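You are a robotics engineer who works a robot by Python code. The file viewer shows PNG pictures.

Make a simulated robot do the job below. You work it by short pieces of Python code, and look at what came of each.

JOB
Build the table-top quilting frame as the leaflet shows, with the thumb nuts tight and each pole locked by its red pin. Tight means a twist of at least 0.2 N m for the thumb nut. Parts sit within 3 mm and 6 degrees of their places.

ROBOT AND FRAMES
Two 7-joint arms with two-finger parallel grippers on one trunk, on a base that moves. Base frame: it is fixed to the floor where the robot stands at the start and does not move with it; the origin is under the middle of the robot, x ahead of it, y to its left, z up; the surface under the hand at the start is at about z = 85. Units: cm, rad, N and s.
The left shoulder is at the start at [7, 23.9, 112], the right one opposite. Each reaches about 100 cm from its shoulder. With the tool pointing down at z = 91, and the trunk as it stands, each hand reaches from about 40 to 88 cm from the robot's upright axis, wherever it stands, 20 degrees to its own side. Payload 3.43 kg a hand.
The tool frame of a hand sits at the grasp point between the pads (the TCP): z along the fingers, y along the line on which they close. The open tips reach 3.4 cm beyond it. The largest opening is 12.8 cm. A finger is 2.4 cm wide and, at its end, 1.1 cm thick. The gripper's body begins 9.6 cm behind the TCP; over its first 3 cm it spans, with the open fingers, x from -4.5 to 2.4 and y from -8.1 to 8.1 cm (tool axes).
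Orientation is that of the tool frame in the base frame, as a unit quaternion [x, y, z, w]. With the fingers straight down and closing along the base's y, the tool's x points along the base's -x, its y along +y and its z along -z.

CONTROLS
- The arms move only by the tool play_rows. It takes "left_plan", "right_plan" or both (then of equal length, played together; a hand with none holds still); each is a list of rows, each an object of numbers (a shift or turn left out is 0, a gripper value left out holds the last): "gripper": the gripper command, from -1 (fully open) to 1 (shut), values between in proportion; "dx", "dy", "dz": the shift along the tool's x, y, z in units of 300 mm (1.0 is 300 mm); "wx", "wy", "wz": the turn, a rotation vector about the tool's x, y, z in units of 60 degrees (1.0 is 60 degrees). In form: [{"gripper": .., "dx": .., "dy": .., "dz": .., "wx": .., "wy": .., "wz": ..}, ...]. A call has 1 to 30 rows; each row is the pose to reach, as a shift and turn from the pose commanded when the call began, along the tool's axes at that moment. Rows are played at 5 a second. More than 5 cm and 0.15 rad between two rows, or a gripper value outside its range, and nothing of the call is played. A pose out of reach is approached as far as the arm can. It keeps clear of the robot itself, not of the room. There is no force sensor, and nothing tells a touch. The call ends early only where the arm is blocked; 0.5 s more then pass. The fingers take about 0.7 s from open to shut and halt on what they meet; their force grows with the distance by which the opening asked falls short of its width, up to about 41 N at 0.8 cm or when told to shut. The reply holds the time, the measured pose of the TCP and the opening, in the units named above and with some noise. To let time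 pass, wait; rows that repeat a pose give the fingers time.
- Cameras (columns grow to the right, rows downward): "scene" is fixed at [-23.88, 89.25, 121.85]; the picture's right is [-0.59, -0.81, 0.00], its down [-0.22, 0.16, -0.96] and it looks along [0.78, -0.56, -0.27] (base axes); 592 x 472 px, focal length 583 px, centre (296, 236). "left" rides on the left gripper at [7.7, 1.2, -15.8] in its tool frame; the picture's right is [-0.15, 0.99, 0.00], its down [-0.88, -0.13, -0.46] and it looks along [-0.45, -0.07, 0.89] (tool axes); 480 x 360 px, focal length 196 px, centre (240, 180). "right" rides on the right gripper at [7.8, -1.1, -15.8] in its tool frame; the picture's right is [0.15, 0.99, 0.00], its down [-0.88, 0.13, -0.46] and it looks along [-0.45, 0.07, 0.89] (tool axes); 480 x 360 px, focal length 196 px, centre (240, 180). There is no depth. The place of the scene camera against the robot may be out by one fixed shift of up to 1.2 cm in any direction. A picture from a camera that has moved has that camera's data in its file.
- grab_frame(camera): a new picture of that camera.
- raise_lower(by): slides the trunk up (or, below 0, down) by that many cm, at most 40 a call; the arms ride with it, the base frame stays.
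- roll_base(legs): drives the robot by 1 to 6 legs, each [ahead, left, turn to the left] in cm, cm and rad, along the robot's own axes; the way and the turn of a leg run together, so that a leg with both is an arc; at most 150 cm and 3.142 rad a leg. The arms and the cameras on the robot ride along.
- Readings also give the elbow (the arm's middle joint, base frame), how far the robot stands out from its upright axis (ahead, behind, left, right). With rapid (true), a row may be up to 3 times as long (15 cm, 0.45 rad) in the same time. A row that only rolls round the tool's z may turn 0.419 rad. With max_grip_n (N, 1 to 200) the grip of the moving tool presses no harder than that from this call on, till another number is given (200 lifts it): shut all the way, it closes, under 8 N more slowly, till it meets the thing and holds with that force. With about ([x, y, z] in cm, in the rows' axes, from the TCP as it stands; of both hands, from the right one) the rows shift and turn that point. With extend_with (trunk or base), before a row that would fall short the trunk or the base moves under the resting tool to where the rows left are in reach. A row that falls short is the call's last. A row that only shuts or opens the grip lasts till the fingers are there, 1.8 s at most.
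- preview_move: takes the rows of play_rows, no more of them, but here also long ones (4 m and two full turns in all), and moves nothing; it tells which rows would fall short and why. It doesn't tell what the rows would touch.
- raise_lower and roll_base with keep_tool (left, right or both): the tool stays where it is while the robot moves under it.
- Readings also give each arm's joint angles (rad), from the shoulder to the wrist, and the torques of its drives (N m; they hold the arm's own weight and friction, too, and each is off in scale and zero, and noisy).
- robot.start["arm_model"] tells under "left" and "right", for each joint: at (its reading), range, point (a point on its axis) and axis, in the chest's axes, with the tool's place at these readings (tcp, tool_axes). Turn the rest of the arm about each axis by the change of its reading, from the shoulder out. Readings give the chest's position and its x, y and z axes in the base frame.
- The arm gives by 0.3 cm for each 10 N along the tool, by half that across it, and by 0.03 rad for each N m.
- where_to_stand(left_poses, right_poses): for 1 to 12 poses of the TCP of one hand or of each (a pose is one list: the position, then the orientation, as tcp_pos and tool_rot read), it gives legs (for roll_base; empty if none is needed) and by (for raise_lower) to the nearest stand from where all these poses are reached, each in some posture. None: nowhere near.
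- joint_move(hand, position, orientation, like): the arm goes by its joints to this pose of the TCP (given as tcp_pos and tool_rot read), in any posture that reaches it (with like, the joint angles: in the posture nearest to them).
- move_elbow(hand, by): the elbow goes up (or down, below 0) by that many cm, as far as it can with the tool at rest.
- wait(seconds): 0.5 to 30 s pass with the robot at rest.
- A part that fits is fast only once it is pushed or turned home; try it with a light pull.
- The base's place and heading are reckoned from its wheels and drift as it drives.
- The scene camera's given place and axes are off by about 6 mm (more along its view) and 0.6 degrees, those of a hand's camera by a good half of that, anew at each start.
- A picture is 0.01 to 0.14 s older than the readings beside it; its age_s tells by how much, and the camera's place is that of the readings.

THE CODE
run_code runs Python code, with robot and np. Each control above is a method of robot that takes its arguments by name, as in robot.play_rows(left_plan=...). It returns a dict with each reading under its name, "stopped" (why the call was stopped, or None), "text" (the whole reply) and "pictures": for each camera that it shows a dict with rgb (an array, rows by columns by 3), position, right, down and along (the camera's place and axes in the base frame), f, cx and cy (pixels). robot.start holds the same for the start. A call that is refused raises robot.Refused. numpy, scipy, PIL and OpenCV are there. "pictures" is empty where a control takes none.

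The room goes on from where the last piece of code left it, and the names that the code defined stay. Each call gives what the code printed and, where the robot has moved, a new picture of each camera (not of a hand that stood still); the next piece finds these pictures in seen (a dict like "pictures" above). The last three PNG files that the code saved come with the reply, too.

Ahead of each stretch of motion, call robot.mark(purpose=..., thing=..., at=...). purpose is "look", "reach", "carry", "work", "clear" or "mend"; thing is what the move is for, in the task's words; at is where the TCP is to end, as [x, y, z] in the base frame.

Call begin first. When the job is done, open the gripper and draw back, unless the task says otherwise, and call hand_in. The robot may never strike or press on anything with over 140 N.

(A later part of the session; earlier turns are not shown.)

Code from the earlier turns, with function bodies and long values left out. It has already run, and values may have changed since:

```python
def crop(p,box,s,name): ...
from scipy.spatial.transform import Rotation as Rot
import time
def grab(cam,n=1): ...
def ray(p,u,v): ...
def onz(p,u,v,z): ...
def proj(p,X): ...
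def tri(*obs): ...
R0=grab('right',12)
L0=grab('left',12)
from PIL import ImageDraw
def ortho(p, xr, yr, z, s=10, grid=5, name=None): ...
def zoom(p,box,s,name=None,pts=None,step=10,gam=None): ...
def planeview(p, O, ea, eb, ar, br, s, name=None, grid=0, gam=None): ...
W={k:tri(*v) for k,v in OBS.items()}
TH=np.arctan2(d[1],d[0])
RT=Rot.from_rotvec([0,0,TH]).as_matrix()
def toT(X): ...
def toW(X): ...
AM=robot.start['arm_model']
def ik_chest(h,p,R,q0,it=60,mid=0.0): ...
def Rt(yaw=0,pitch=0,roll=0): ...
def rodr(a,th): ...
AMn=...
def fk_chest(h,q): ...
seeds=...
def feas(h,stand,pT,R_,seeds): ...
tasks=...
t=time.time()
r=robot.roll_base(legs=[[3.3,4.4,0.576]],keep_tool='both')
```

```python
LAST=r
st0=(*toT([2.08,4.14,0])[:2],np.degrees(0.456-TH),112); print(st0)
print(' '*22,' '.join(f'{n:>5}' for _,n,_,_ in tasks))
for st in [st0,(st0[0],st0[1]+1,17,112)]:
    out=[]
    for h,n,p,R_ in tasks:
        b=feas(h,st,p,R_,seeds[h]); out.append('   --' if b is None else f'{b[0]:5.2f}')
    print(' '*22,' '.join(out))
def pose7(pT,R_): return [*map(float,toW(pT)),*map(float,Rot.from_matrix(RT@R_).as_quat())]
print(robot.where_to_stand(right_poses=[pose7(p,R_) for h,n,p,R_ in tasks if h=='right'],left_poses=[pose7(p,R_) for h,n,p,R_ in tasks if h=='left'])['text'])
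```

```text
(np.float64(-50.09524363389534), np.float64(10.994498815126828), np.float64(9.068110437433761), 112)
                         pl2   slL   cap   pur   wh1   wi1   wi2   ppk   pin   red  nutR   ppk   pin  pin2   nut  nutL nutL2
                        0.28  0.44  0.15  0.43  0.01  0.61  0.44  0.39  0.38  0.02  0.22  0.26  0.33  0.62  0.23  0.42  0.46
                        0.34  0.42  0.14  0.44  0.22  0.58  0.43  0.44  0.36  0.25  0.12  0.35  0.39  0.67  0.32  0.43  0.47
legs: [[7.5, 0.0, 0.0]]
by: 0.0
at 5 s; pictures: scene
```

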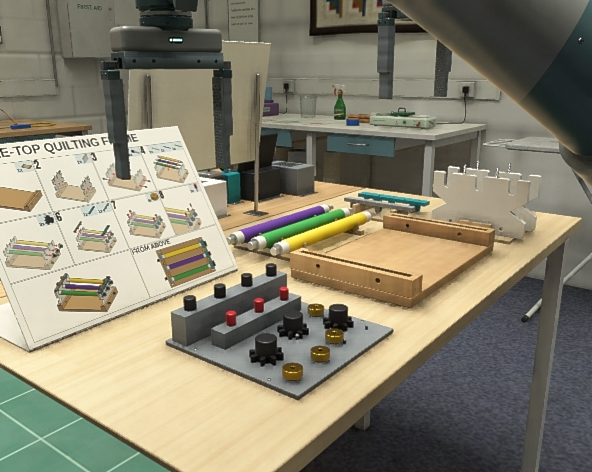

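```python
robot.mark(purpose='reach',thing='side plates and parts tray',at=[52,17,120.5])
r=robot.roll_base(legs=[[1.5,0.8,0.125]])
print(r['text']); LAST=r
print(robot.where_to_stand(right_poses=[pose7(p,R_) for h,n,p,R_ in tasks if h=='right'],left_poses=[pose7(p,R_) for h,n,p,R_ in tasks if h=='left'])['text'])
S1=grab('scene',4);R1=grab('right',4);L1=grab('left',4)
print(S1['position'],S1['along'])
for k in ['Lslot_near','Rslot_near','nut4','wh3','blk4','stud1n','scr3']:
    print(k,proj(R1,W[k][0]),proj(L1,W[k][0]))
zoom(R1,(0,0,480,260),3,'a.png',pts=proj(R1,np.array([v[0] for v in W.values()])),step=20)
zoom(L1,(0,0,480,260),3,'b.png',pts=proj(L1,np.array([v[0] for v in W.values()])),step=20);
```

```text
time_s: 6.3
left_tcp_pos: [41.02, 64.16, 112.68]
left_tool_rot: [-0.065, 0.998, -0.001, -0.003]
left_width: 12.8
left_joint angles: [-0.791, 2.557, 0.895, 1.442, 2.217, -1.506, 0.162]
left_joint torques: [16.59, 6.2, 5.34, -4.48, 0.19, -0.17, 0.04]
left_elbow: [6.91, 62.27, 136.72]
right_tcp_pos: [51.13, 16.93, 120.55]
right_tool_rot: [-0.064, 0.998, -0.002, 0.0]
right_width: 12.79
right_joint angles: [1.995, 0.606, -1.201, 1.859, -1.012, 2.018, -1.239]
right_joint torques: [15.83, 0.29, 11.55, -1.9, -0.07, -0.04, 0.26]
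right_elbow: [61.25, -11.26, 128.41]
trunk travel left (down, up): [-60.1, 33.9]
robot x, y, heading: [3.04, 5.17, 0.584]
stands out: [69.9, 29.9, 54.3, 53.7]
chest position: [2.87, 5.52, 112.09]
chest axes: [[0.8363, 0.5482, -0.0038], [-0.5482, 0.8363, 0.0], [0.0032, 0.002, 1.0]]
legs: [[7.5, -7.5, 0.0]]
by: -10.0
[-23.89  89.24 121.85] [ 0.78 -0.56 -0.27]
Lslot_near [281.44  58.08] [ 15.34 110.5 ]
Rslot_near [109.32  62.92] [-115.06  164.2 ]
nut4 [336.02 102.63] [116.41 129.91]
wh3 [349.31  79.01] [102.8  105.12]
blk4 [335.67 146.15] [127.43 177.18]
stud1n [-4.93 83.85] [-244.36  224.88]
scr3 [328.92  69.86] [91.09 99.67]
at 6 s; pictures: scene, right, left, a.png, b.png
```

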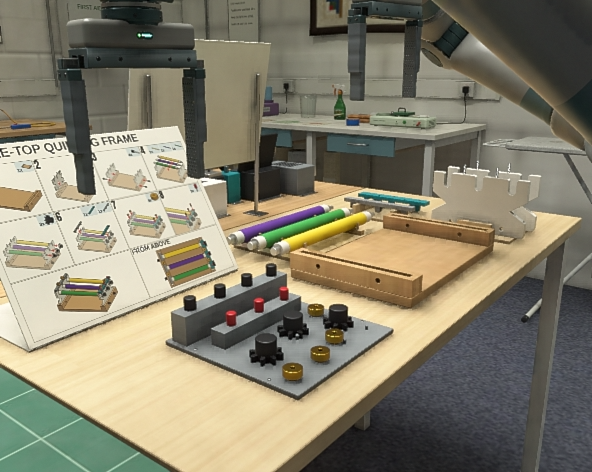

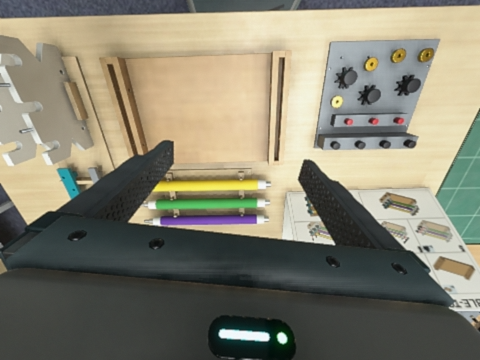

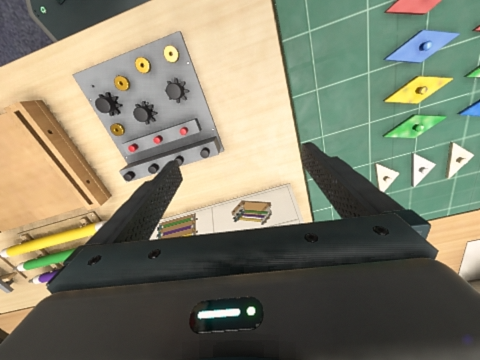

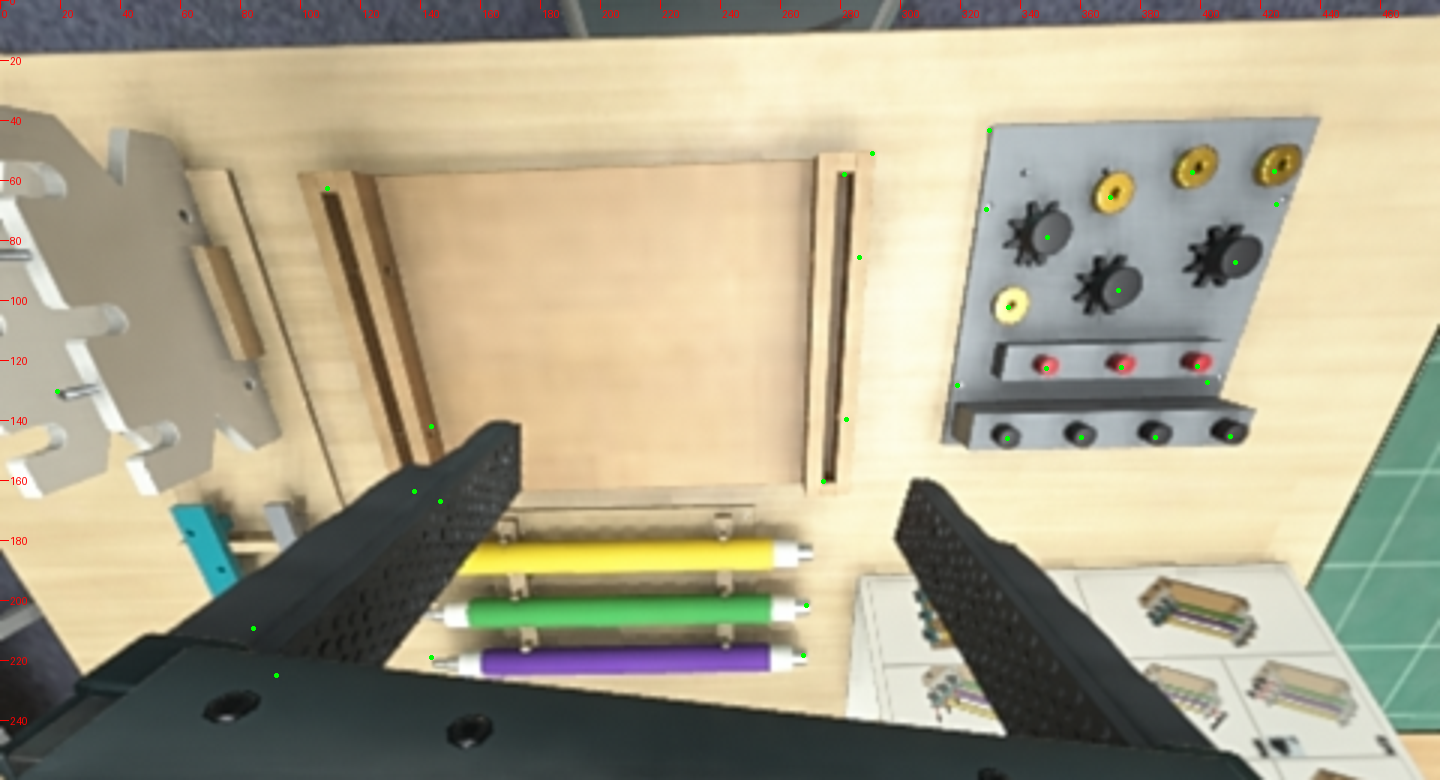

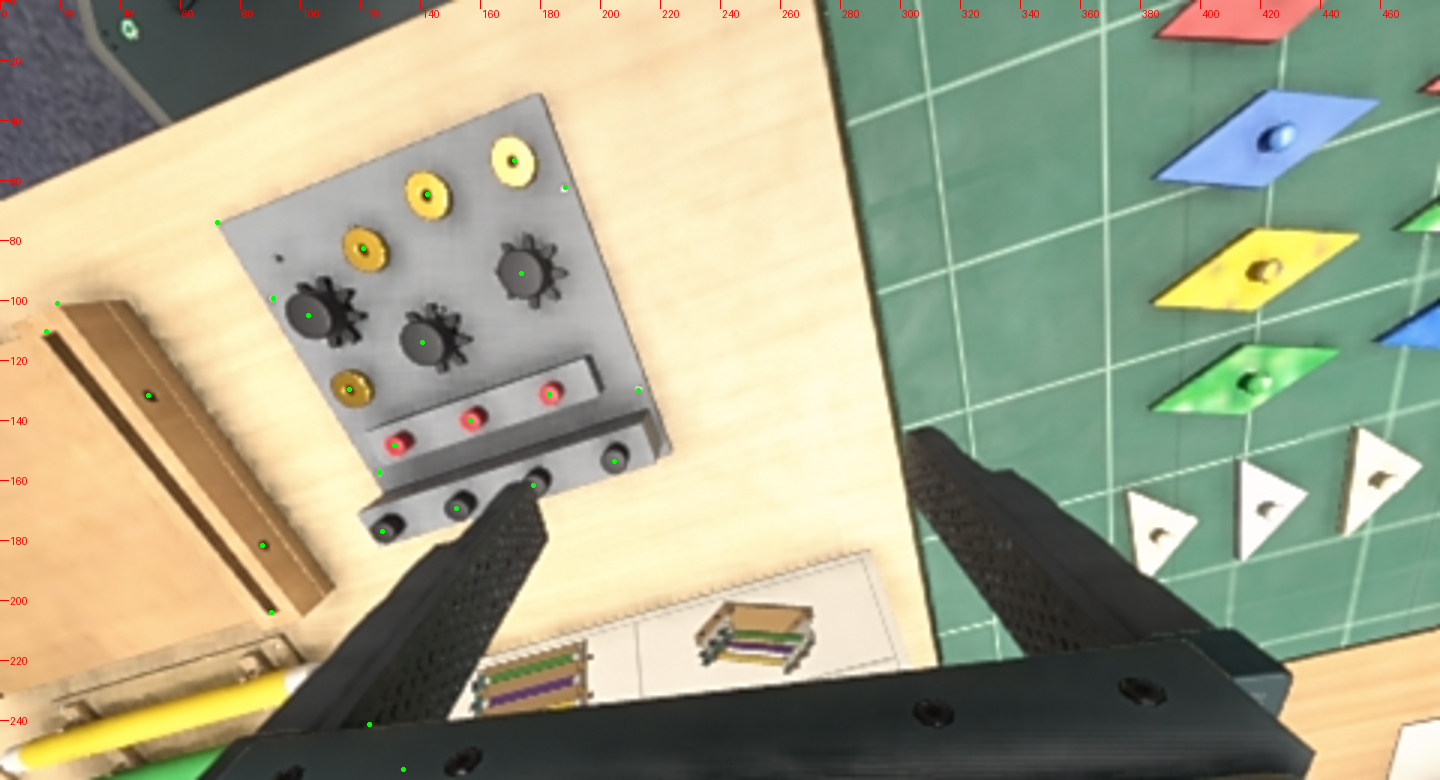

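```python
from scipy.spatial.transform import Slerp
def meas(r,h): return np.array(r[h+'_tcp_pos'],float),Rot.from_quat(r[h+'_tool_rot']).as_matrix()
def camR(p):
    M=np.stack([p['right'],p['down'],p['along']],1); u,_,vt=np.linalg.svd(M); return u@vt
for rr,pics in [(robot.start,{'left':L0,'right':R0}),(LAST,{'left':L1,'right':R1})]:
    for h in('left','right'):
        p,R_=meas(rr,h); c=pics[h]
        print(h,rr[h+'_tcp_pos'],rr[h+'_tool_rot'],R_.T@(c['position']-p),np.round((R_.T@camR(c)).T.ravel(),4).tolist())
print(LAST['pictures']['right']['position'],R1['position'])
def rows_from(cmd,poses):
    p0,R0_=cmd; rows=[]
    for p,R_,g in poses:
        d=R0_.T@(p-p0)/30; w=Rot.from_matrix(R0_.T@R_).as_rotvec()/np.radians(60)
        row=dict(dx=d[0],dy=d[1],dz=d[2],wx=w[0],wy=w[1],wz=w[2])
        if g is not None: row['gripper']=g
        rows.append({k:float(v) for k,v in row.items()})
    return rows
CMD={h:meas(LAST,h) for h in('left','right')}
def prev(h,wps):
    r=robot.preview_move(**{h+'_plan':rows_from(CMD[h],[(toW(p),RT@R_,None) for p,R_ in wps])}); return r['text']
print(prev('right',[((-4,-31,110),Rt()),((-4,-31,95),Rt()),((-4,-31,112),Rt()),((0,17.5,112),Rt()),((0,17.5,97),Rt()),((0,17.5,112),Rt()),((-4,-39,110),Rt()),((-4,-39,95),Rt())]))
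print(prev('right',[((22,-37.5,105),Rt()),((22,-37.5,91),Rt())]))
print(prev('right',[((22,-37.5,105),Rt(0,15)),((22,-37.5,91),Rt(0,15))]))
print(prev('right',[((-5,47,105),Rt()),((-5,47,90),Rt())]))
print(prev('right',[((30,-1.5,105),Rt(-90)),((30,-1.5,90),Rt(-90))]))
```

```text
left [47.4, 57.31, 112.56] [-0.001, 1.0, 0.0, 0.0] [  7.95   1.43 -15.85] [-0.147, 0.9891, 0.0026, -0.881, -0.1297, -0.455, -0.4498, -0.0692, 0.8905]
right [51.39, 9.31, 120.52] [0.0, 1.0, 0.0, 0.0] [  7.82  -1.13 -15.91] [0.1467, 0.9892, -0.0003, -0.881, 0.1305, -0.4548, -0.4498, 0.0669, 0.8906]
left [41.02, 64.16, 112.68] [-0.065, 0.998, -0.001, -0.003] [  7.94   1.12 -15.83] [-0.1454, 0.9894, 0.0, -0.8798, -0.1293, -0.4574, -0.4526, -0.0666, 0.8892]
right [51.13, 16.93, 120.55] [-0.064, 0.998, -0.002, 0.0] [  7.86  -1.03 -15.95] [0.146, 0.9893, -0.0012, -0.8806, 0.1294, -0.4558, -0.4507, 0.0676, 0.8901]
Traceback (most recent call last):
  File "code14", line 10, in <module>
    print(LAST['pictures']['right']['position'],R1['position'])
          ~~~~~~~~~~~~~~~~^^^^^^^^^
KeyError: 'right'
at 6 s; pictures: none, as the robot has not moved
```

```python
def rows_from(cmd,poses):
    p0,R0_=cmd; rows=[]
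    for p,R_,g in poses:
        d=R0_.T@(p-p0)/30; w=Rot.from_matrix(R0_.T@R_).as_rotvec()/np.radians(60)
        row=dict(dx=d[0],dy=d[1],dz=d[2],wx=w[0],wy=w[1],wz=w[2])
        if g is not None: row['gripper']=g
        rows.append({k:float(v) for k,v in row.items()})
    return rows
CMD={h:meas(LAST,h) for h in('left','right')}
def prev(h,wps):
    r=robot.preview_move(**{h+'_plan':rows_from(CMD[h],[(toW(p),RT@R_,None) for p,R_ in wps])}); return r['text']
print(prev('right',[((-4,-31,110),Rt()),((-4,-31,95),Rt()),((-4,-31,112),Rt()),((0,17.5,112),Rt()),((0,17.5,97),Rt()),((0,17.5,112),Rt()),((-4,-39,110),Rt()),((-4,-39,95),Rt())]))
print(prev('right',[((22,-37.5,105),Rt()),((22,-37.5,91),Rt())]))
print(prev('right',[((22,-37.5,105),Rt(0,15)),((22,-37.5,91),Rt(0,15))]))
print(prev('right',[((-5,47,105),Rt()),((-5,47,90),Rt())]))
print(prev('right',[((30,-1.5,105),Rt(-90)),((30,-1.5,90),Rt(-90))]))
print(seen['right']['position'],R1['position'],seen['right']['along'],R1['along'])
```

```text
right hand would fall short: row 1, 2, 3, 4, 7, 8 (row 1: joint 1, 6 at its end (1 is at the shoulder); short by 7.0 cm and 0.035 rad; another posture of the arm reaches the last pose; with extend_with the robot looks for a place from which the rows are in reach)
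every row is in reach
every row is in reach
every row is in reach
every row is in reach
[ 43.46  14.97 136.51] [ 43.46  14.97 136.51] [ 0.44  0.12 -0.89] [ 0.44  0.12 -0.89]
at 6 s; pictures: scene
```

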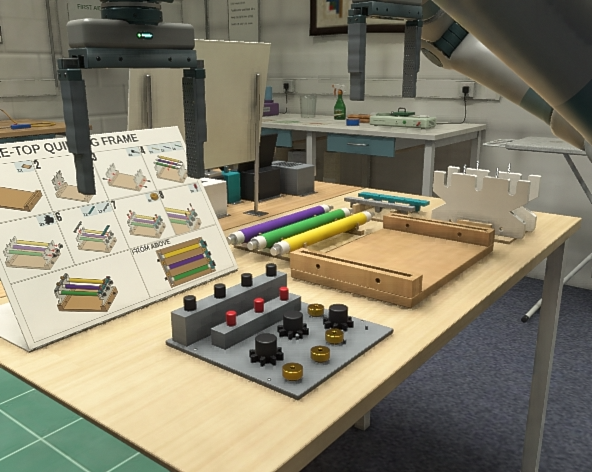

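```python
def prevz(h,wps,dz):
    p0=toT(CMD[h][0]); R_=RT.T@CMD[h][1]
    return prev(h,[(p0-[0,0,dz],R_)]+[(np.array(p)-[0,0,dz],R_) for p,R_ in wps])
for dz in (8,12,16):
    print(dz)
    print(prevz('right',[((-4,-31,110),Rt()),((-4,-31,95),Rt()),((-4,-31,104),Rt()),((0,17.5,104),Rt()),((0,17.5,97),Rt()),((0,17.5,110),Rt()),((-4,-39,110),Rt()),((-4,-39,95),Rt()),((0,-17.5,105),Rt()),((0,-17.5,110),Rt()),
      ((0,36,100),Rt(20,45)),((7,36,92),Rt(20,45)),((7,36,100),Rt(20,45)),((0,0,112),Rt(-45,0)),((-6,-28,105),Rt(-90,-45)),((-6,-22,90),Rt(-90,-45))],dz))
    print(prevz('right',[((22,-37.5,105),Rt()),((22,-37.5,91),Rt()),((0,-17.5,110),Rt()),((30,-1.5,105),Rt(-90)),((30,-1.5,90),Rt(-90)),((0,0,105),Rt(-90)),((-5,47,105),Rt()),((-5,47,90),Rt()),((-5,47,105),Rt()),((-5,0,112),Rt(-60,-30)),((-7.6,-30,100),Rt(-90,-90)),((-7.6,-24,97),Rt(-90,-90))],dz))
```

```text
8
Traceback (most recent call last):
  File "code16", line 7, in <module>
    print(prevz('right',[((-4,-31,110),Rt()),((-4,-31,95),Rt()),((-4,-31,104),Rt()),((0,17.5,104),Rt()),((0,17.5,97),Rt()),((0,17.5,110),Rt()),((-4,-39,110),Rt()),((-4,-39,95),Rt()),((0,-17.5,105),Rt()),((0,-17.5,110),Rt()),
          ~~~~~^^^^^^^^^^^^^^^^^^^^^^^^^^^^^^^^^^^^^^^^^^^^^^^^^^^^^^^^^^^^^^^^^^^^^^^^^^^^^^^^^^^^^^^^^^^^^^^^^^^^^^^^^^^^^^^^^^^^^^^^^^^^^^^^^^^^^^^^^^^^^^^^^^^^^^^^^^^^^^^^^^^^^^^^^^^^^^^^^^^^^^^^^^^^^^^^^^^^^^^^^^^^^^^^^
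  File "code16", line 4, in prevz
    return prev(h,[(p0-[0,0,dz],R_)]+[(np.array(p)-[0,0,dz],R_) for p,R_ in wps])
  File "code15", line 12, in prev
    r=robot.preview_move(**{h+'_plan':rows_from(CMD[h],[(toW(p),RT@R_,None) for p,R_ in wps])}); return r['text']
Refused: row 17 goes too far
at 6 s; pictures: scene
```

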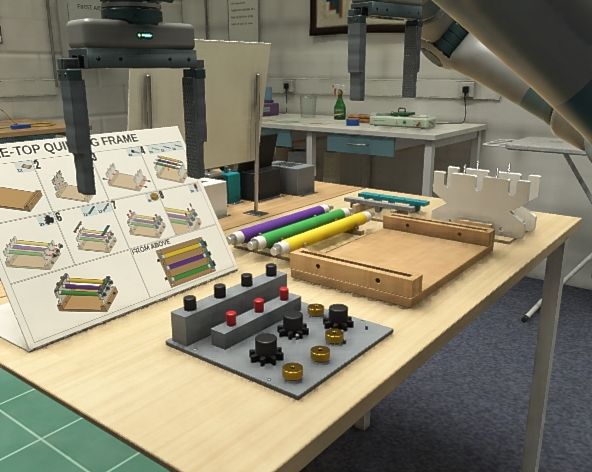

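```python
for dz in (8,12,16):
    print(dz)
    print(prevz('right',[((-4,-31,110),Rt()),((-4,-31,95),Rt()),((-4,-31,104),Rt()),((0,17.5,104),Rt()),((0,17.5,97),Rt()),((0,17.5,110),Rt()),((-4,-39,110),Rt()),((-4,-39,95),Rt()),((0,-17.5,105),Rt()),((0,-17.5,110),Rt())],dz))
    print(prevz('right',[((0,36,100),Rt(20,45)),((7,36,92),Rt(20,45)),((7,36,100),Rt(20,45)),((0,0,112),Rt(-45,0)),((-6,-28,105),Rt(-90,-45)),((-6,-22,90),Rt(-90,-45))],dz))
    print(prevz('right',[((22,-37.5,105),Rt()),((22,-37.5,91),Rt()),((0,-17.5,110),Rt()),((30,-1.5,105),Rt(-90)),((30,-1.5,90),Rt(-90)),((0,0,105),Rt(-90))],dz))
    print(prevz('right',[((-5,47,105),Rt()),((-5,47,90),Rt()),((-5,47,105),Rt()),((-5,0,112),Rt(-60,-30)),((-7.6,-30,100),Rt(-90,-90)),((-7.6,-24,97),Rt(-90,-90))],dz))
```

```text
8
every row is in reach
every row is in reach
every row is in reach
every row is in reach
12
every row is in reach
every row is in reach
every row is in reach
every row is in reach
16
every row is in reach
every row is in reach
every row is in reach
every row is in reach
at 6 s; pictures: scene
```

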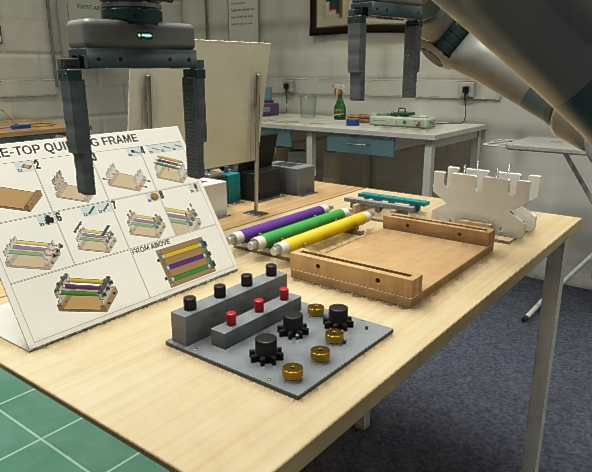

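```python
GW={'left':12.8,'right':12.8}   # commanded opening
def gval(w): return float(np.clip(1-2*w/12.8,-1,1))
def scurve(t,T,tr):
    # displacement share for a velocity profile with cosine ramps of length tr, total T+tr
    def I(x):
        x=np.asarray(x,float); xc=np.clip(x,0,tr)
        return (xc/2-tr/(2*np.pi)*np.sin(np.pi*xc/tr))+np.maximum(x-tr,0)
    return (I(t)-I(t-T))/T
def wp(p=None,R=None,w=None,v=22,stop=False,T=None,om=0.68): return dict(p=p,R=R,w=w,v=v,stop=stop,T=T,om=om)
def cmdT(h): return toT(CMD[h][0]),RT.T@CMD[h][1]
def gen(h,wps,scale=1.0):
    p,R_=cmdT(h); w=GW[h]; p0,R0_,w0=p.copy(),R_.copy(),w; segs=[]; t=0; ptr=None
    for k in wps:
        pn=p if k['p'] is None else np.array(k['p'],float); Rn=R_ if k['R'] is None else k['R']; wn=w if k['w'] is None else k['w']
        rv=Rot.from_matrix(Rn@R_.T).as_rotvec()
        T=max(np.linalg.norm(pn-p)/k['v'],np.linalg.norm(rv)/k['om'],k['T'] or 0,0.1)*scale
        tr=min(0.4,T)
        if ptr is not None: t-=min(ptr,tr)
        segs.append((t,T,tr,pn-p,rv,wn-w)); t+=T+tr; ptr=None if k['stop'] else tr
        p,R_,w=pn,Rn,wn
    n=max(1,int(np.ceil(t/0.2-0.3))); out=[]
    for ti in np.arange(1,n+1)*t/n:
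        p=p0.copy();R_=R0_.copy();w=w0
        for (t0,T,tr,dp,rv,dw) in segs:
            s=float(scurve(ti-t0,T,tr)); p=p+dp*s; R_=Rot.from_rotvec(rv*s).as_matrix()@R_; w+=dw*s
        out.append((p,R_,w))
    q=[(p0,R0_,w0)]+out
    if any(np.linalg.norm(a[0]-b[0])>4.95 or Rot.from_matrix(a[1]@b[1].T).magnitude()>0.148 for a,b in zip(q,q[1:])): return gen(h,wps,scale*1.04)
    return out
LOG=[]
def status(r,hs=('left','right')):
    for h in hs:
        p,R_=meas(r,h); cp,cR=cmdT(h); pT=toT(p)
        print(f"{h}: at {pT} err {pT-cp} rot {np.round(Rot.from_matrix(RT.T@R_@cR.T).as_rotvec()*1000)} w {r[h+'_width']} elbow {np.round(toT(r[h+'_elbow']))}\n    q {r[h+'_joint angles']} tq {r[h+'_joint torques']}")
def play(plans,quiet=False,**kw):
    global LAST
    n=max(len(v) for v in plans.values())
    plans={h:v+[v[-1]]*(n-len(v)) for h,v in plans.items()}
    for i in range(0,n,30):
        a={h+'_plan':rows_from(CMD[h],[(toW(p),RT@R_,gval(w)) for p,R_,w in v[i:i+30]]) for h,v in plans.items()}
        r=robot.play_rows(**a,**kw); LAST=r
        for h,v in plans.items():
            p,R_,w=v[i:i+30][-1]; CMD[h]=(toW(p),RT@R_); GW[h]=w
        LOG.append((r['time_s'],{h:cmdT(h) for h in CMD},{k:x for k,x in r.items() if k not in('pictures','text')}))
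        if r['stopped']:
            print('STOPPED',r['stopped']); print(r['text']); status(r,plans.keys())
            for h in plans: CMD[h]=meas(r,h)
            raise RuntimeError('stopped')
    if not quiet: print('t',r['time_s'],'rows',n); status(r,plans.keys())
    return r
def check(plans):
    a={}
    n=max(len(v) for v in plans.values())
    for h,v in plans.items():
        v=v+[v[-1]]*(n-len(v)); idx=np.unique(np.linspace(0,n-1,min(n,30)).round().astype(int))
        a[h+'_plan']=rows_from(CMD[h],[(toW(v[i][0]),RT@v[i][1],None) for i in idx])
    t=robot.preview_move(**a)['text']
    if 'every row is in reach' not in t or 'short' in t: raise RuntimeError(t)
def go(left=None,right=None,chk=True,**kw):
    plans={h:gen(h,w) for h,w in(('left',left),('right',right)) if w}
    if chk: check(plans)
    return play(plans,**kw)
def mark(purpose,thing,pT): robot.mark(purpose=purpose,thing=thing,at=[round(float(x),1) for x in toW(pT)])
mark('reach','side plate',(-4,-31,108))
r=robot.raise_lower(by=12,keep_tool='both'); LAST=r; print(r['text'])
CMD={h:meas(r,h) for h in('left','right')}
go(right=[wp((-4,-31,109),Rt(),w=5.5)])
R2=grab('right',4)
zoom(R2,(60,0,420,260),4,'a.png',step=20);
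```

```text
time_s: 8.6
left_tcp_pos: [41.09, 64.09, 112.49]
left_tool_rot: [-0.065, 0.998, -0.001, -0.003]
left_width: 12.8
left_joint angles: [-0.918, 2.513, 0.841, 1.599, 2.098, -1.29, 0.25]
left_joint torques: [16.91, 5.16, 5.67, -3.13, 0.15, -0.11, 0.11]
left_elbow: [7.91, 65.15, 144.37]
right_tcp_pos: [51.16, 17.06, 120.58]
right_tool_rot: [-0.064, 0.998, -0.002, 0.0]
right_width: 12.79
right_joint angles: [1.824, 0.677, -1.281, 2.082, -1.168, 1.855, -1.199]
right_joint torques: [16.04, 1.58, 12.6, 0.14, -0.18, 0.1, 0.27]
right_elbow: [63.3, -13.03, 133.82]
trunk travel left (down, up): [-72.1, 21.9]
robot x, y, heading: [3.05, 5.17, 0.584]
stands out: [70.0, 29.9, 56.0, 56.1]
chest position: [3.07, 5.58, 123.95]
chest axes: [[0.8364, 0.5481, -0.0042], [-0.5482, 0.8364, -0.0002], [0.0034, 0.0024, 1.0]]
t 12.2 rows 12
right: at [ -4.15 -31.07 108.95] err [-0.15 -0.07 -0.05] rot [ 2. -0.  1.] w 5.56 elbow [-30. -51. 124.]
    q [1.625, 1.789, -1.318, 2.262, -1.382, 1.812, -2.365] tq [4.58, 0.83, 12.33, 1.06, -0.1, 0.28, 0.19]
at 12 s; pictures: scene, right, a.png
```

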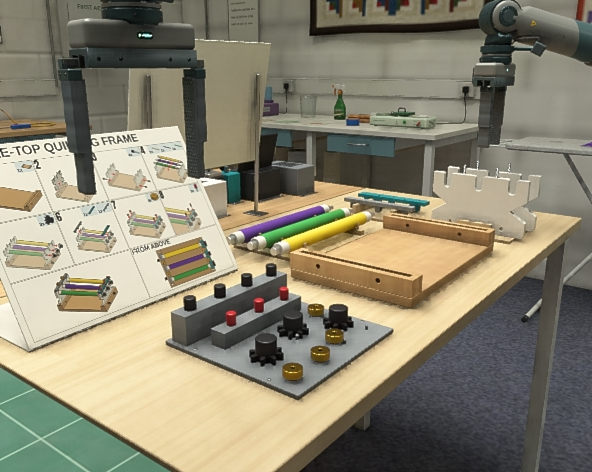

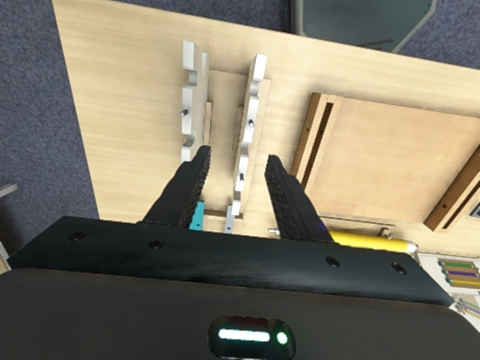

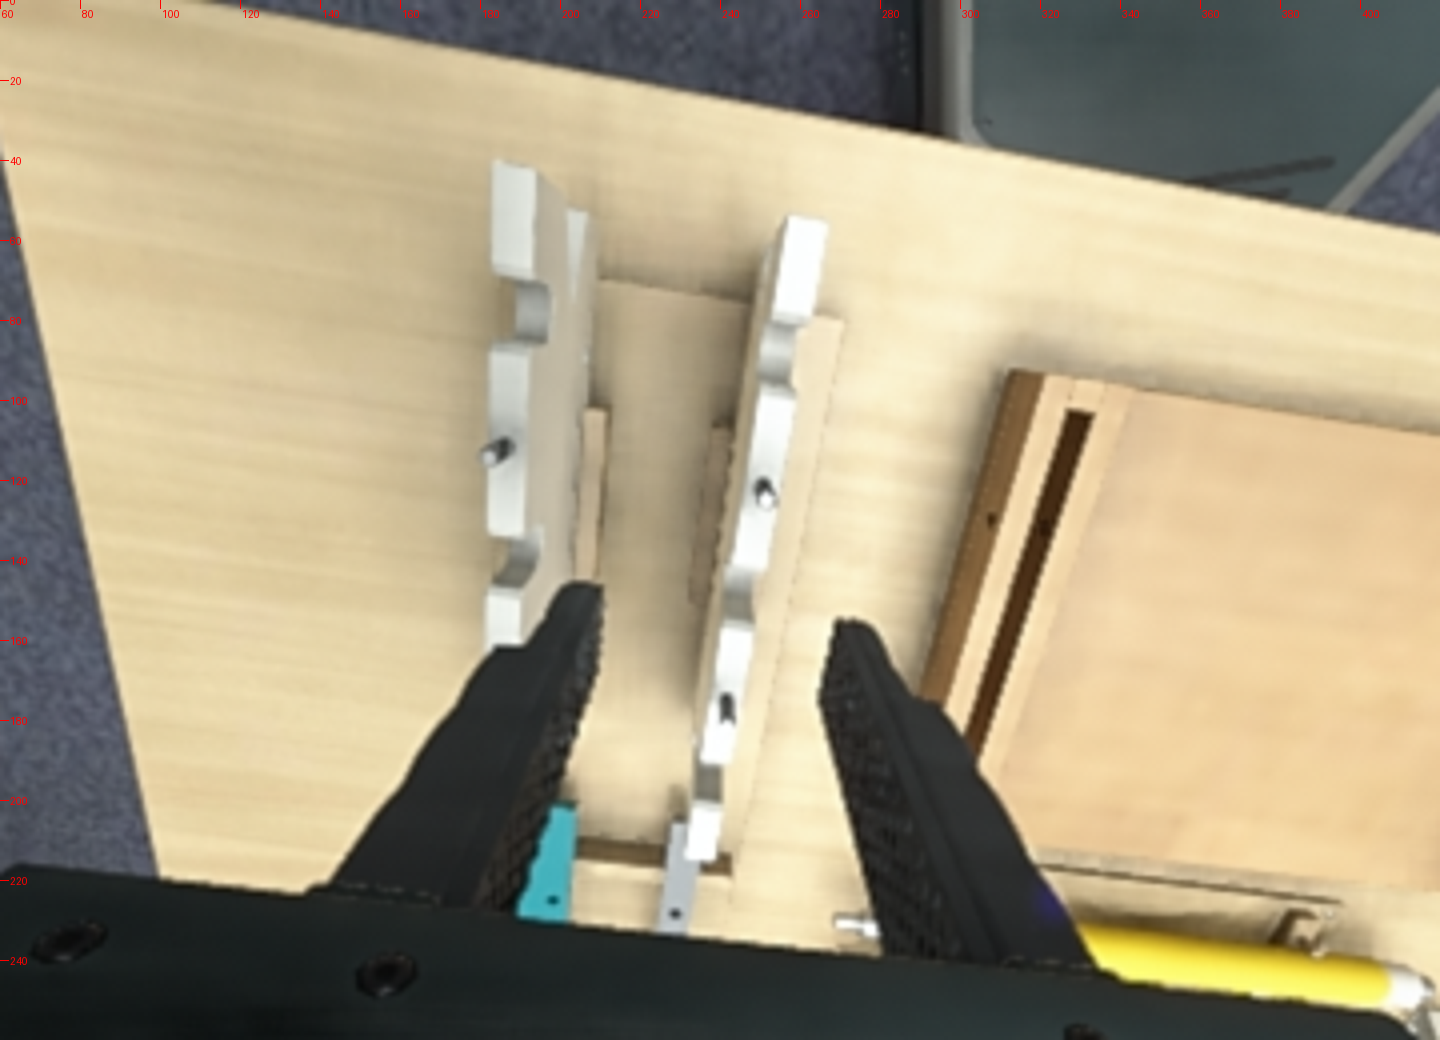

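```python
S2=grab('scene',4)
zoom(S2,(50,40,220,205),7,'a.png',gam=0.6)
zoom(R1,(60,125,400,265),4,'b.png',gam=0.5)
zoom(R2,(130,130,340,250),6.5,'c.png',gam=0.5)
p,R_=meas(LAST,'right'); print(R_.T@(R2['position']-p),np.round((R_.T@camR(R2)).T.ravel(),4).tolist())
print(seen['right']['position'],LAST['pictures'].keys())
```

```text
[  7.85  -1.13 -15.89] [0.1461, 0.9893, 0.001, -0.8812, 0.1306, -0.4544, -0.4496, 0.0655, 0.8908]
[ 51.18 -26.02 124.84] dict_keys([])
at 12 s; pictures: a.png, b.png, c.png
```

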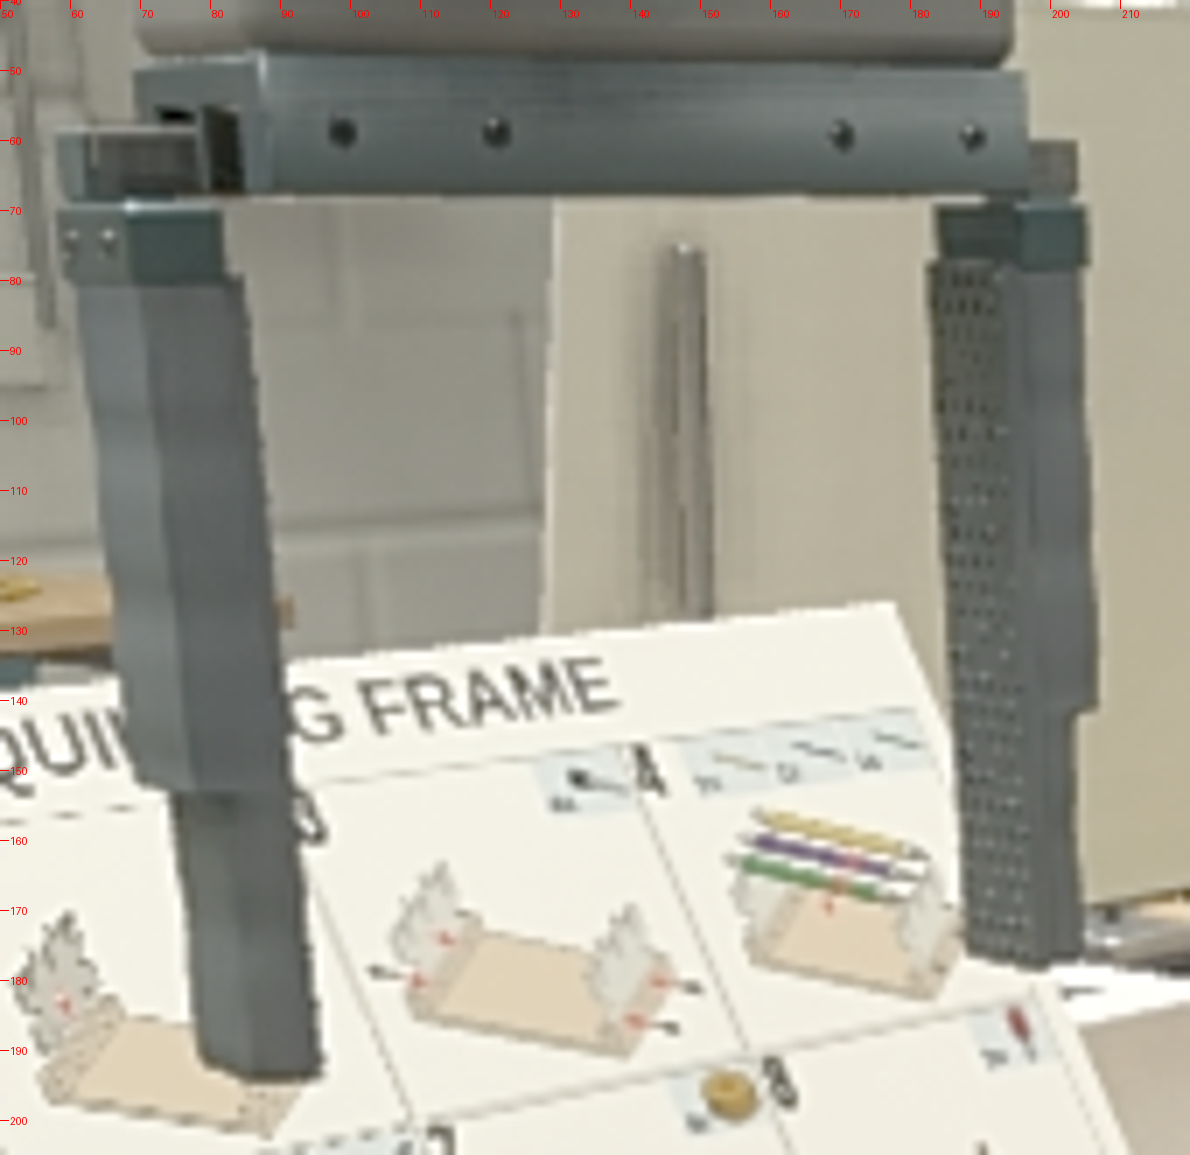

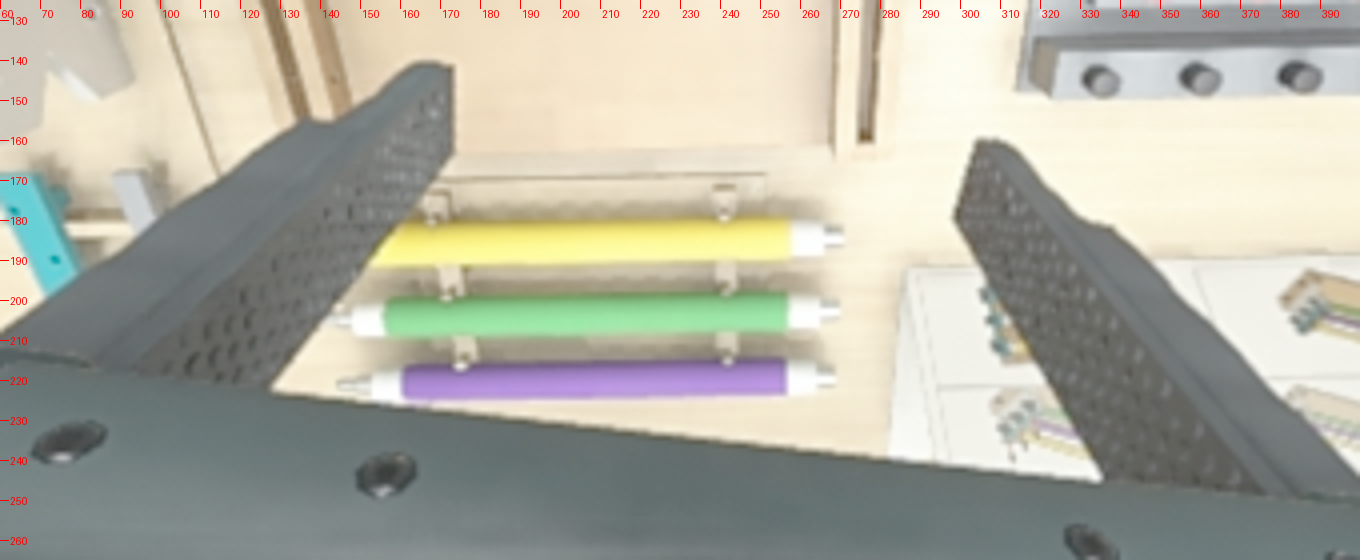

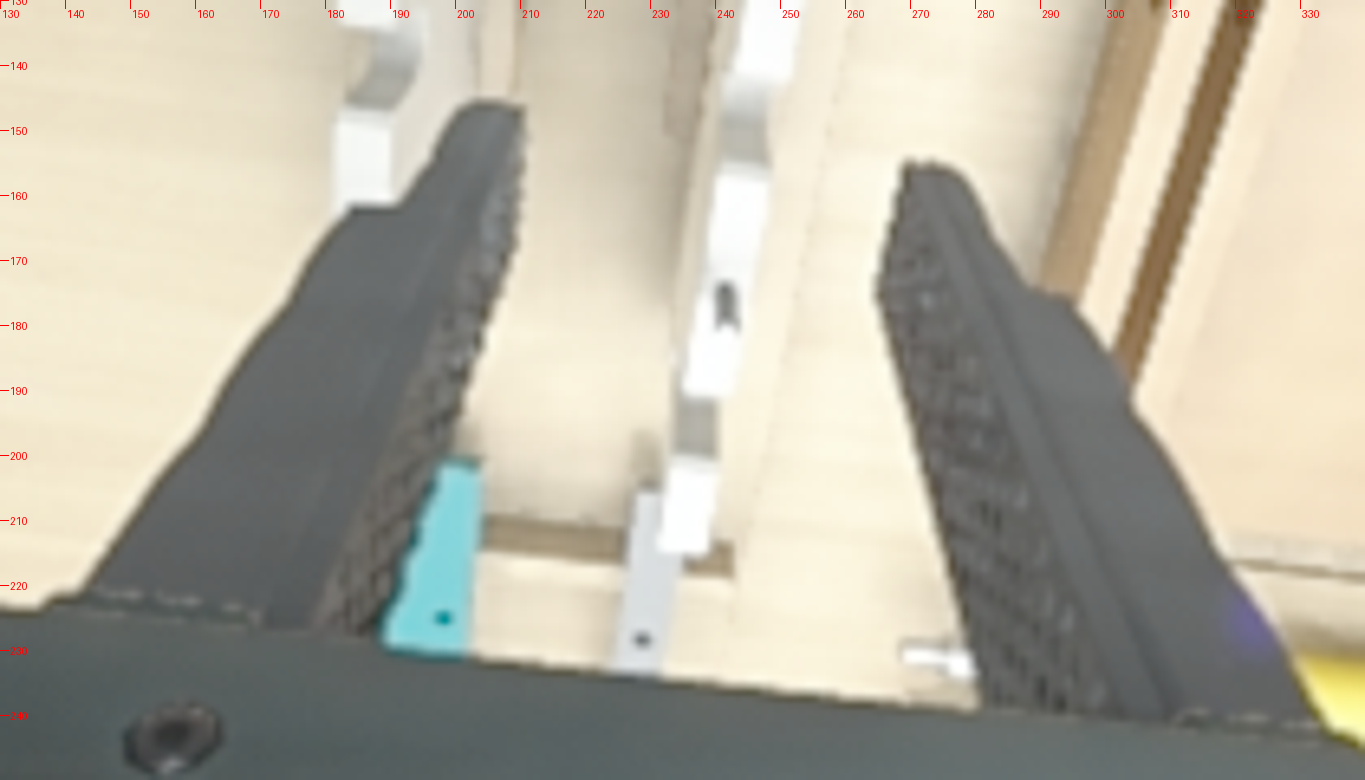

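```python
lib=r'''
import numpy as np, cv2
from scipy.spatial.transform import Rotation as Rot
from scipy.ndimage import map_coordinates
from scipy.spatial import cKDTree
PAR={};PRI={}
def par(n,v,s,reset=False):
    if reset or n not in PAR: PAR[n]=float(v);PRI[n]=(float(v),float(s))
def rv2R(v):
    th=np.sqrt(v[0]*v[0]+v[1]*v[1]+v[2]*v[2])
    if th<1e-12: return np.eye(3)
    a=np.asarray(v)/th;K=np.array([[0,-a[2],a[1]],[a[2],0,-a[0]],[-a[1],a[0],0]]); return np.eye(3)+np.sin(th)*K+(1-np.cos(th))*K@K
SIX=['x','y','z','a','b','c']
def par6(n,v,s,reset=False):
    for k,x,y in zip(SIX,v,s): par(n+'.'+k,x,y,reset)
def get6(g,n): return np.array([g(n+'.'+k) for k in SIX])
class G:
    def __init__(s): s.X=[];s.T=[];s.L=[];s.W=[];s.tri=[];s.cam=None;s.dotri=False
    def line(s,a,b,n,lab='',w=1):
        a=np.asarray(a,float);b=np.asarray(b,float);t=((np.arange(n)+.5)/n)[:,None]
        s.X.append(a+(b-a)*t);s.T.append(np.repeat((b-a)[None],n,0));s.L+=[lab]*n;s.W+=[w]*n
    def circle(s,c,ax,r,n=16,lab='',w=1,a0=0,a1=2*np.pi):
        e=np.eye(3);e1=e[(ax+1)%3];e2=e[(ax+2)%3];t=(a0+(a1-a0)*(np.arange(n)+.5)/n)[:,None]
        s.X.append(np.asarray(c,float)+r*(np.cos(t)*e1+np.sin(t)*e2));s.T.append(-np.sin(t)*e1+np.cos(t)*e2);s.L+=[lab]*n;s.W+=[w]*n
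    def quad(s,a,b,c,d):
        if s.dotri: s.tri+=[[a,b,c],[a,c,d]]
    def box(s,lo,hi,n=(6,6,3),lab='',w=1,edges=True):
        B=[lo,hi]
        for ax in range(3):
            i,j=(ax+1)%3,(ax+2)%3
            def pt(a,b,c):
                p=[0,0,0];p[ax]=B[a][ax];p[i]=B[b][i];p[j]=B[c][j];return p
            if edges and n[ax]:
                for b in(0,1):
                    for c in(0,1): s.line(pt(0,b,c),pt(1,b,c),n[ax],lab,w)
            if s.dotri:
                for a in(0,1): s.quad(pt(a,0,0),pt(a,1,0),pt(a,1,1),pt(a,0,1))
    def cyl(s,c,ax,r,h0,h1,n=4,rims=(1,1),lab='',w=1,nr=16,bev=0):
        c=np.asarray(c,float);e=np.eye(3);A=e[ax]
        d=s.cam-c;d=d-A*(d@A);D=np.linalg.norm(d);d=d/D;q=np.cross(A,d);cs=min(r/D,.999);sn=np.sqrt(1-cs*cs)
        if n:
            for sg in(1,-1):
                o=c+r*(cs*d+sg*sn*q);s.line(o+A*(h0+bev),o+A*(h1-bev),n,lab+'s',w)
        if rims[0]: s.circle(c+A*(h0+bev*.3),ax,r-bev*.3,nr,lab+'0',w*rims[0])
        if rims[1]: s.circle(c+A*(h1-bev*.3),ax,r-bev*.3,nr,lab+'1',w*rims[1])
        if s.dotri:
            e1=e[(ax+1)%3];e2=e[(ax+2)%3];t=np.arange(13)*np.pi/6;Pn=c+(r-bev*.4)*.97*(np.cos(t)[:,None]*e1+np.sin(t)[:,None]*e2)
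            k0=h0+bev*.4;k1=h1-bev*.4
            for a,b in zip(Pn,Pn[1:]):
                s.quad(a+A*k0,b+A*k0,b+A*k1,a+A*k1);s.tri+=[[a+A*k0,b+A*k0,c+A*k0],[a+A*k1,b+A*k1,c+A*k1]]
MODELS={};INST={};PICS={}
MOUNT={}
def inst(name,model,pose,sig,R0=None,frame='table',reset=False,**kw):
    INST[name]=dict(model=model,R0=np.eye(3) if R0 is None else np.array(R0),frame=frame,kw=kw); par6(name,pose,sig,reset)
def campose(g,pic):
    p,R=pic['p'],pic['R'];h=pic['cam']
    if h!='scene':
        n=get6(g,'n.'+pic['name']); mp,mR=MOUNT[h]
        Rt_=R@mR.T;pt=p-Rt_@mp
        pt=pt+n[:3];Rt_=rv2R(n[3:])@Rt_
        if pic.get('ep'):
            e=np.array([g(pic['ep']+'.'+k) for k in'xyc']);Re=rv2R([0,0,e[2]]);pt=Re@pt+[e[0],e[1],0];Rt_=Re@Rt_
        c=get6(g,'he.'+h)
        return pt+Rt_@(mp+c[:3]),Rt_@rv2R(c[3:])@mR,(pt,Rt_)
    c=get6(g,'he.scene');return p+c[:3],rv2R(c[3:])@R,None
def objpose(g,name,pic=None,tool=None):
    I=INST[name];v=get6(g,name);p=v[:3];R=rv2R(v[3:])@I['R0'];f=I['frame']
    if f=='table': return p,R
    if f in('left','right'):
        if pic['cam']==f: tp,tR=tool
        else: tp,tR=campose(g,PICS[pic['tools'][f]])[2]
    else: tp,tR=objpose(g,f,pic,tool)
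    return tp+tR@p,tR@R
def evalobj(g,pic,name,dotri=False):
    cp,cR,tool=campose(g,pic);p,R=objpose(g,name,pic,tool);I=INST[name]
    o=G();o.cam=R.T@(cp-p);o.dotri=dotri;MODELS[I['model']](o,g,pic,**I['kw'])
    X=np.concatenate(o.X)@R.T+p if o.X else np.zeros((0,3));Xc=(X-cp)@cR
    z=np.maximum(Xc[:,2],.5);f=pic['f']*(1+g('f.'+pic['cam']))
    uv=np.stack([pic['cx']+f*Xc[:,0]/z,pic['cy']+f*Xc[:,1]/z],1)
    if not dotri: return uv
    Tc=(np.concatenate(o.T)@R.T@cR) if o.X else np.zeros((0,3))
    t=Tc[:,:2]*z[:,None]-Xc[:,:2]*Tc[:,2:];t/=np.linalg.norm(t,axis=1)[:,None]+1e-12
    tri=(np.array(o.tri,float).reshape(-1,3,3)@R.T+p-cp)@cR
    return uv,t,Xc,tri,np.array(o.L),np.array(o.W,float)
def gP(n): return PAR[n]
def occluded(Xc,tri):
    out=np.zeros(len(Xc),bool)
    if not len(tri) or not len(Xc): return out
    a=tri[:,0];e1=tri[:,1]-a;e2=tri[:,2]-a;N=np.cross(e1,e2);Uu=np.cross(a,e2);Vv=np.cross(e1,a);tn=(a*N).sum(1)
    D=np.linalg.norm(Xc,axis=1);d=Xc/D[:,None]
    det=d@N.T;det[np.abs(det)<1e-9]=1e-9
    t=tn/det;u=-(d@Uu.T)/det*(-1);v=-(d@Vv.T)/det*(-1)
    u=-u;v=-v
    hit=(u>1e-4)&(v>1e-4)&(u+v<=1+1e-9)&(t>0.5)&(t<D[:,None]-0.06)
    return hit.any(1)
def visible(pic):
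    E={n:evalobj(gP,pic,n,True) for n in pic['objs']}
    tri=np.concatenate([e[3] for e in E.values()]);H,Wd=pic['rgb'].shape[:2];out={}
    for n,(uv,t,Xc,_,L,W) in E.items():
        ok=(Xc[:,2]>1)&(uv[:,0]>3)&(uv[:,0]<Wd-3)&(uv[:,1]>3)&(uv[:,1]<H-3);i=np.nonzero(ok)[0]
        i=i[~occluded(Xc[i],tri)]
        if pic['cam']!='scene':
            lim=(204.5+uv[i,0]*0.1255) if pic['cam']=='right' else (256.5-uv[i,0]*0.1255)
            i=i[uv[i,1]<lim]
        for m in pic.get('masks',[]):
            i=i[np.array([cv2.pointPolygonTest(np.array(m,np.float32),tuple(map(float,q)),False)<0 for q in uv[i]],bool)]
        out[n]=(i,uv[i],t[i],L[i],W[i])
    return out
def match(pic,sr=2.5,thr=6,sep=2.2):
    V=visible(pic);im=pic['rgb'].astype(float);M={}
    allu=np.concatenate([v[1] for v in V.values()]);allt=np.concatenate([v[2] for v in V.values()]);tree=cKDTree(allu)
    ss=np.arange(-sr-1,sr+1.01,.25)
    for n,(i,uv,t,L,W) in V.items():
        if not len(i): continue
        nr=np.stack([-t[:,1],t[:,0]],1);keep=W>0
        for k,js in enumerate(tree.query_ball_point(uv,4.5)):
            d=allu[js]-uv[k];dn=np.abs(d@nr[k]);pa=np.abs(allt[js]@t[k])>.96
            if np.any(pa&(dn>.6)&(dn<sep)&(dn>.3*np.abs(d@t[k]))): keep[k]=False
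        Q=uv[:,None,None]+nr[:,None,None]*ss[None,:,None,None]+t[:,None,None]*np.array([-.8,0,.8])[None,None,:,None]
        pr=np.stack([map_coordinates(pic['spl'][c],[Q[...,1]-.5,Q[...,0]-.5],order=3,prefilter=False,mode='nearest').mean(2) for c in range(3)],-1)
        gr=np.sqrt((((pr[:,4:]-pr[:,:-4]))**2).mean(-1));s2=ss[2:-2]
        pk=np.zeros_like(gr,bool);pk[:,1:-1]=(gr[:,1:-1]>=gr[:,:-2])&(gr[:,1:-1]>gr[:,2:])
        sc=gr*pk*np.exp(-s2**2/(2*(sr*.6)**2));j=np.clip(sc.argmax(1),1,len(s2)-2);ar=np.arange(len(j))
        a,b,c=gr[ar,j-1],gr[ar,j],gr[ar,j+1];off=s2[j]+.25*.5*(a-c)/np.minimum(a-2*b+c,-1e-6)
        keep&=(sc.max(1)>0)&(b>thr)&(np.abs(off)<sr)&(b>.45*gr.max(1))
        if keep.any(): M[n]=(i[keep],(uv+nr*off[:,None])[keep],nr[keep],(W*np.clip(b/25,.3,1))[keep],L[keep])
    pic['M']=M
def addpic(name,p,cam,objs,w=None,ep=None,tools=None,masks=(),ns=(.03,.0008)):
    from scipy.ndimage import spline_filter
    M=np.stack([p['right'],p['down'],p['along']],1);u,_,vt=np.linalg.svd(M)
    PICS[name]=dict(name=name,cam=cam,rgb=p['rgb'],spl=[spline_filter(p['rgb'][...,c].astype(float),3) for c in range(3)],p=toT(p['position']),R=RT.T@u@vt,f=p['f'],cx=p['cx'],cy=p['cy'],objs=list(objs),w=w,ep=ep,tools=tools or {},masks=list(masks),M={},pts=[])
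    if cam!='scene': par6('n.'+name,[0]*6,[ns[0]]*3+[ns[1]]*3,True)
    return PICS[name]
def ptuv(g,pic,obj,X):
    cp,cR,tool=campose(g,pic)
    if obj is not None:
        p,R=objpose(g,obj,pic,tool);X=np.asarray(X(g) if callable(X) else X,float)@R.T+p
    Xc=(np.asarray(X,float)-cp)@cR;f=pic['f']*(1+g('f.'+pic['cam']))
    return np.stack([pic['cx']+f*Xc[...,0]/Xc[...,2],pic['cy']+f*Xc[...,1]/Xc[...,2]],-1)
def solve(names,free=None,sig=.5,iters=1,rob=.5):
    for it in range(iters):
        blocks=[];idx={}
        for pn in names:
            pic=PICS[pn]
            fs=[(lambda g,n=n,m=m:((evalobj(g,pic,n)[m[0]]-m[1])*m[2]).sum(1),m[3]/sig,rob) for n,m in pic['M'].items() if n in pic['objs']]
            fs+=[(lambda g,q=q:(ptuv(g,pic,q[0],q[1])-q[2]).ravel(),np.ones(2)/q[3],5) for q in pic['pts']]
            for fn,w,rb in fs:
                used=set()
                def g0(k): used.add(k);return PAR[k]
                r0=fn(g0);ks=[k for k in used if PRI[k][1]>0 and (free is None or free(k))]
                if not ks: continue
                J=np.zeros((len(r0),len(ks)))
                for j,k in enumerate(ks):
                    PAR[k]+=1e-5;J[:,j]=(fn(gP)-r0)/1e-5;PAR[k]-=1e-5;idx.setdefault(k,len(idx))
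                blocks.append((r0,J,[idx[k] for k in ks],w,rb))
        K=list(idx);s=np.array([PRI[k][1] for k in K]);d0=np.array([PAR[k]-PRI[k][0] for k in K]);dx=np.zeros(len(K))
        for inner in range(6):
            Hh=np.diag(1/s**2);b=d0/s**2
            for r0,J,ii,w,rb in blocks:
                r=r0+J@dx[ii];ww=w**2/(1+(r/(rb*(3 if inner==0 else 1)))**2)
                Hh[np.ix_(ii,ii)]+=J.T@(J*ww[:,None]);b[ii]+=J.T@(r0*ww)
            dx=-np.linalg.solve(Hh,b)
        for k,x in zip(K,dx): PAR[k]+=x
    C=np.linalg.inv(Hh);SD.update({k:np.sqrt(C[i,i]) for i,k in enumerate(K)})
SD={}
def fit(names,free=None,srs=(3,2,1.5),new=None,**kw):
    for sr in srs:
        for n in (names if new is None else new): match(PICS[n],sr)
        solve(names,free,**kw)
def resid(pn,lab=False):
    pic=PICS[pn];o=[]
    for n,m in pic['M'].items():
        r=((evalobj(gP,pic,n)[m[0]]-m[1])*m[2]).sum(1);o.append(f'{n}:{len(r)}/{np.median(np.abs(r)):.2f}')
    for q in pic['pts']: o.append(str(np.round(ptuv(gP,pic,q[0],q[1])-q[2],1)))
    print(pn,' '.join(o))
def show(pn,box,s,name,gam=None,step=10,dots=True):
    pic=PICS[pn];im=zoom(pic,box,s,gam=gam,step=step);d=ImageDraw.Draw(im)
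    if dots:
        for n,(i,uv,t,L,W) in visible(pic).items():
            used=set(pic['M'][n][0]) if n in pic['M'] else set()
            for k,q in zip(i,uv):
                c=(q[0]-box[0])*s;r=(q[1]-box[1])*s;d.ellipse([c-1.3,r-1.3,c+1.3,r+1.3],fill=(0,255,0) if k in used else (255,0,255))
    if name: im.save(name)
    return im
def pp(*pre):
    for p in pre: print(p,' '.join(f"{k[len(p):].lstrip('.')}={PAR[k]:.{4 if k[-2:] in('.a','.b','.c') else 3}f}({SD.get(k,0):.3f})" for k in PAR if k.startswith(p+'.')))
def cpic(pn):
    pic=PICS[pn];cp,cR,_=campose(gP,pic)
    return dict(rgb=pic['rgb'],position=cp,right=cR[:,0],down=cR[:,1],along=cR[:,2],f=pic['f']*(1+PAR['f.'+pic['cam']]),cx=pic['cx'],cy=pic['cy'])
'''
open('lib.py','w').write(lib); exec(lib)
# quick check of the ray test
tri_=np.array([[[-1,-1,10],[3,-1,10],[-1,3,10.]]]); print(occluded(np.array([[0,0,20.],[0,0,5],[8,8,20],[-4,0,20]]),tri_))
def mountR(right,along):
    a=np.array(along)/np.linalg.norm(along); r=np.array(right)-a*(a@right); r/=np.linalg.norm(r); return np.stack([r,np.cross(a,r),a],1)
MOUNT['right']=(np.array([7.84,-1.11,-15.88]),mountR([.1463,.9893,0],[-.45,.0666,.8905]))
MOUNT['left']=(np.array([7.84,1.2,-15.84]),mountR([-.1463,.9893,0],[-.45,-.0666,.8905]))
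for h in('left','right'): par6('he.'+h,[0]*6,[.3]*3+[.006]*3); par('f.'+h,0,.001)
par6('he.scene',[0]*6,[.9]*3+[.01]*3); par('f.scene',0,.001)
for k,s in zip('xyc',(.3,.3,.005)): par('ep0.'+k,0,s)
zoom(S2,(420,150,550,250),10,'a.png');
```

```text
[ True False False False]
at 12 s; pictures: a.png
```

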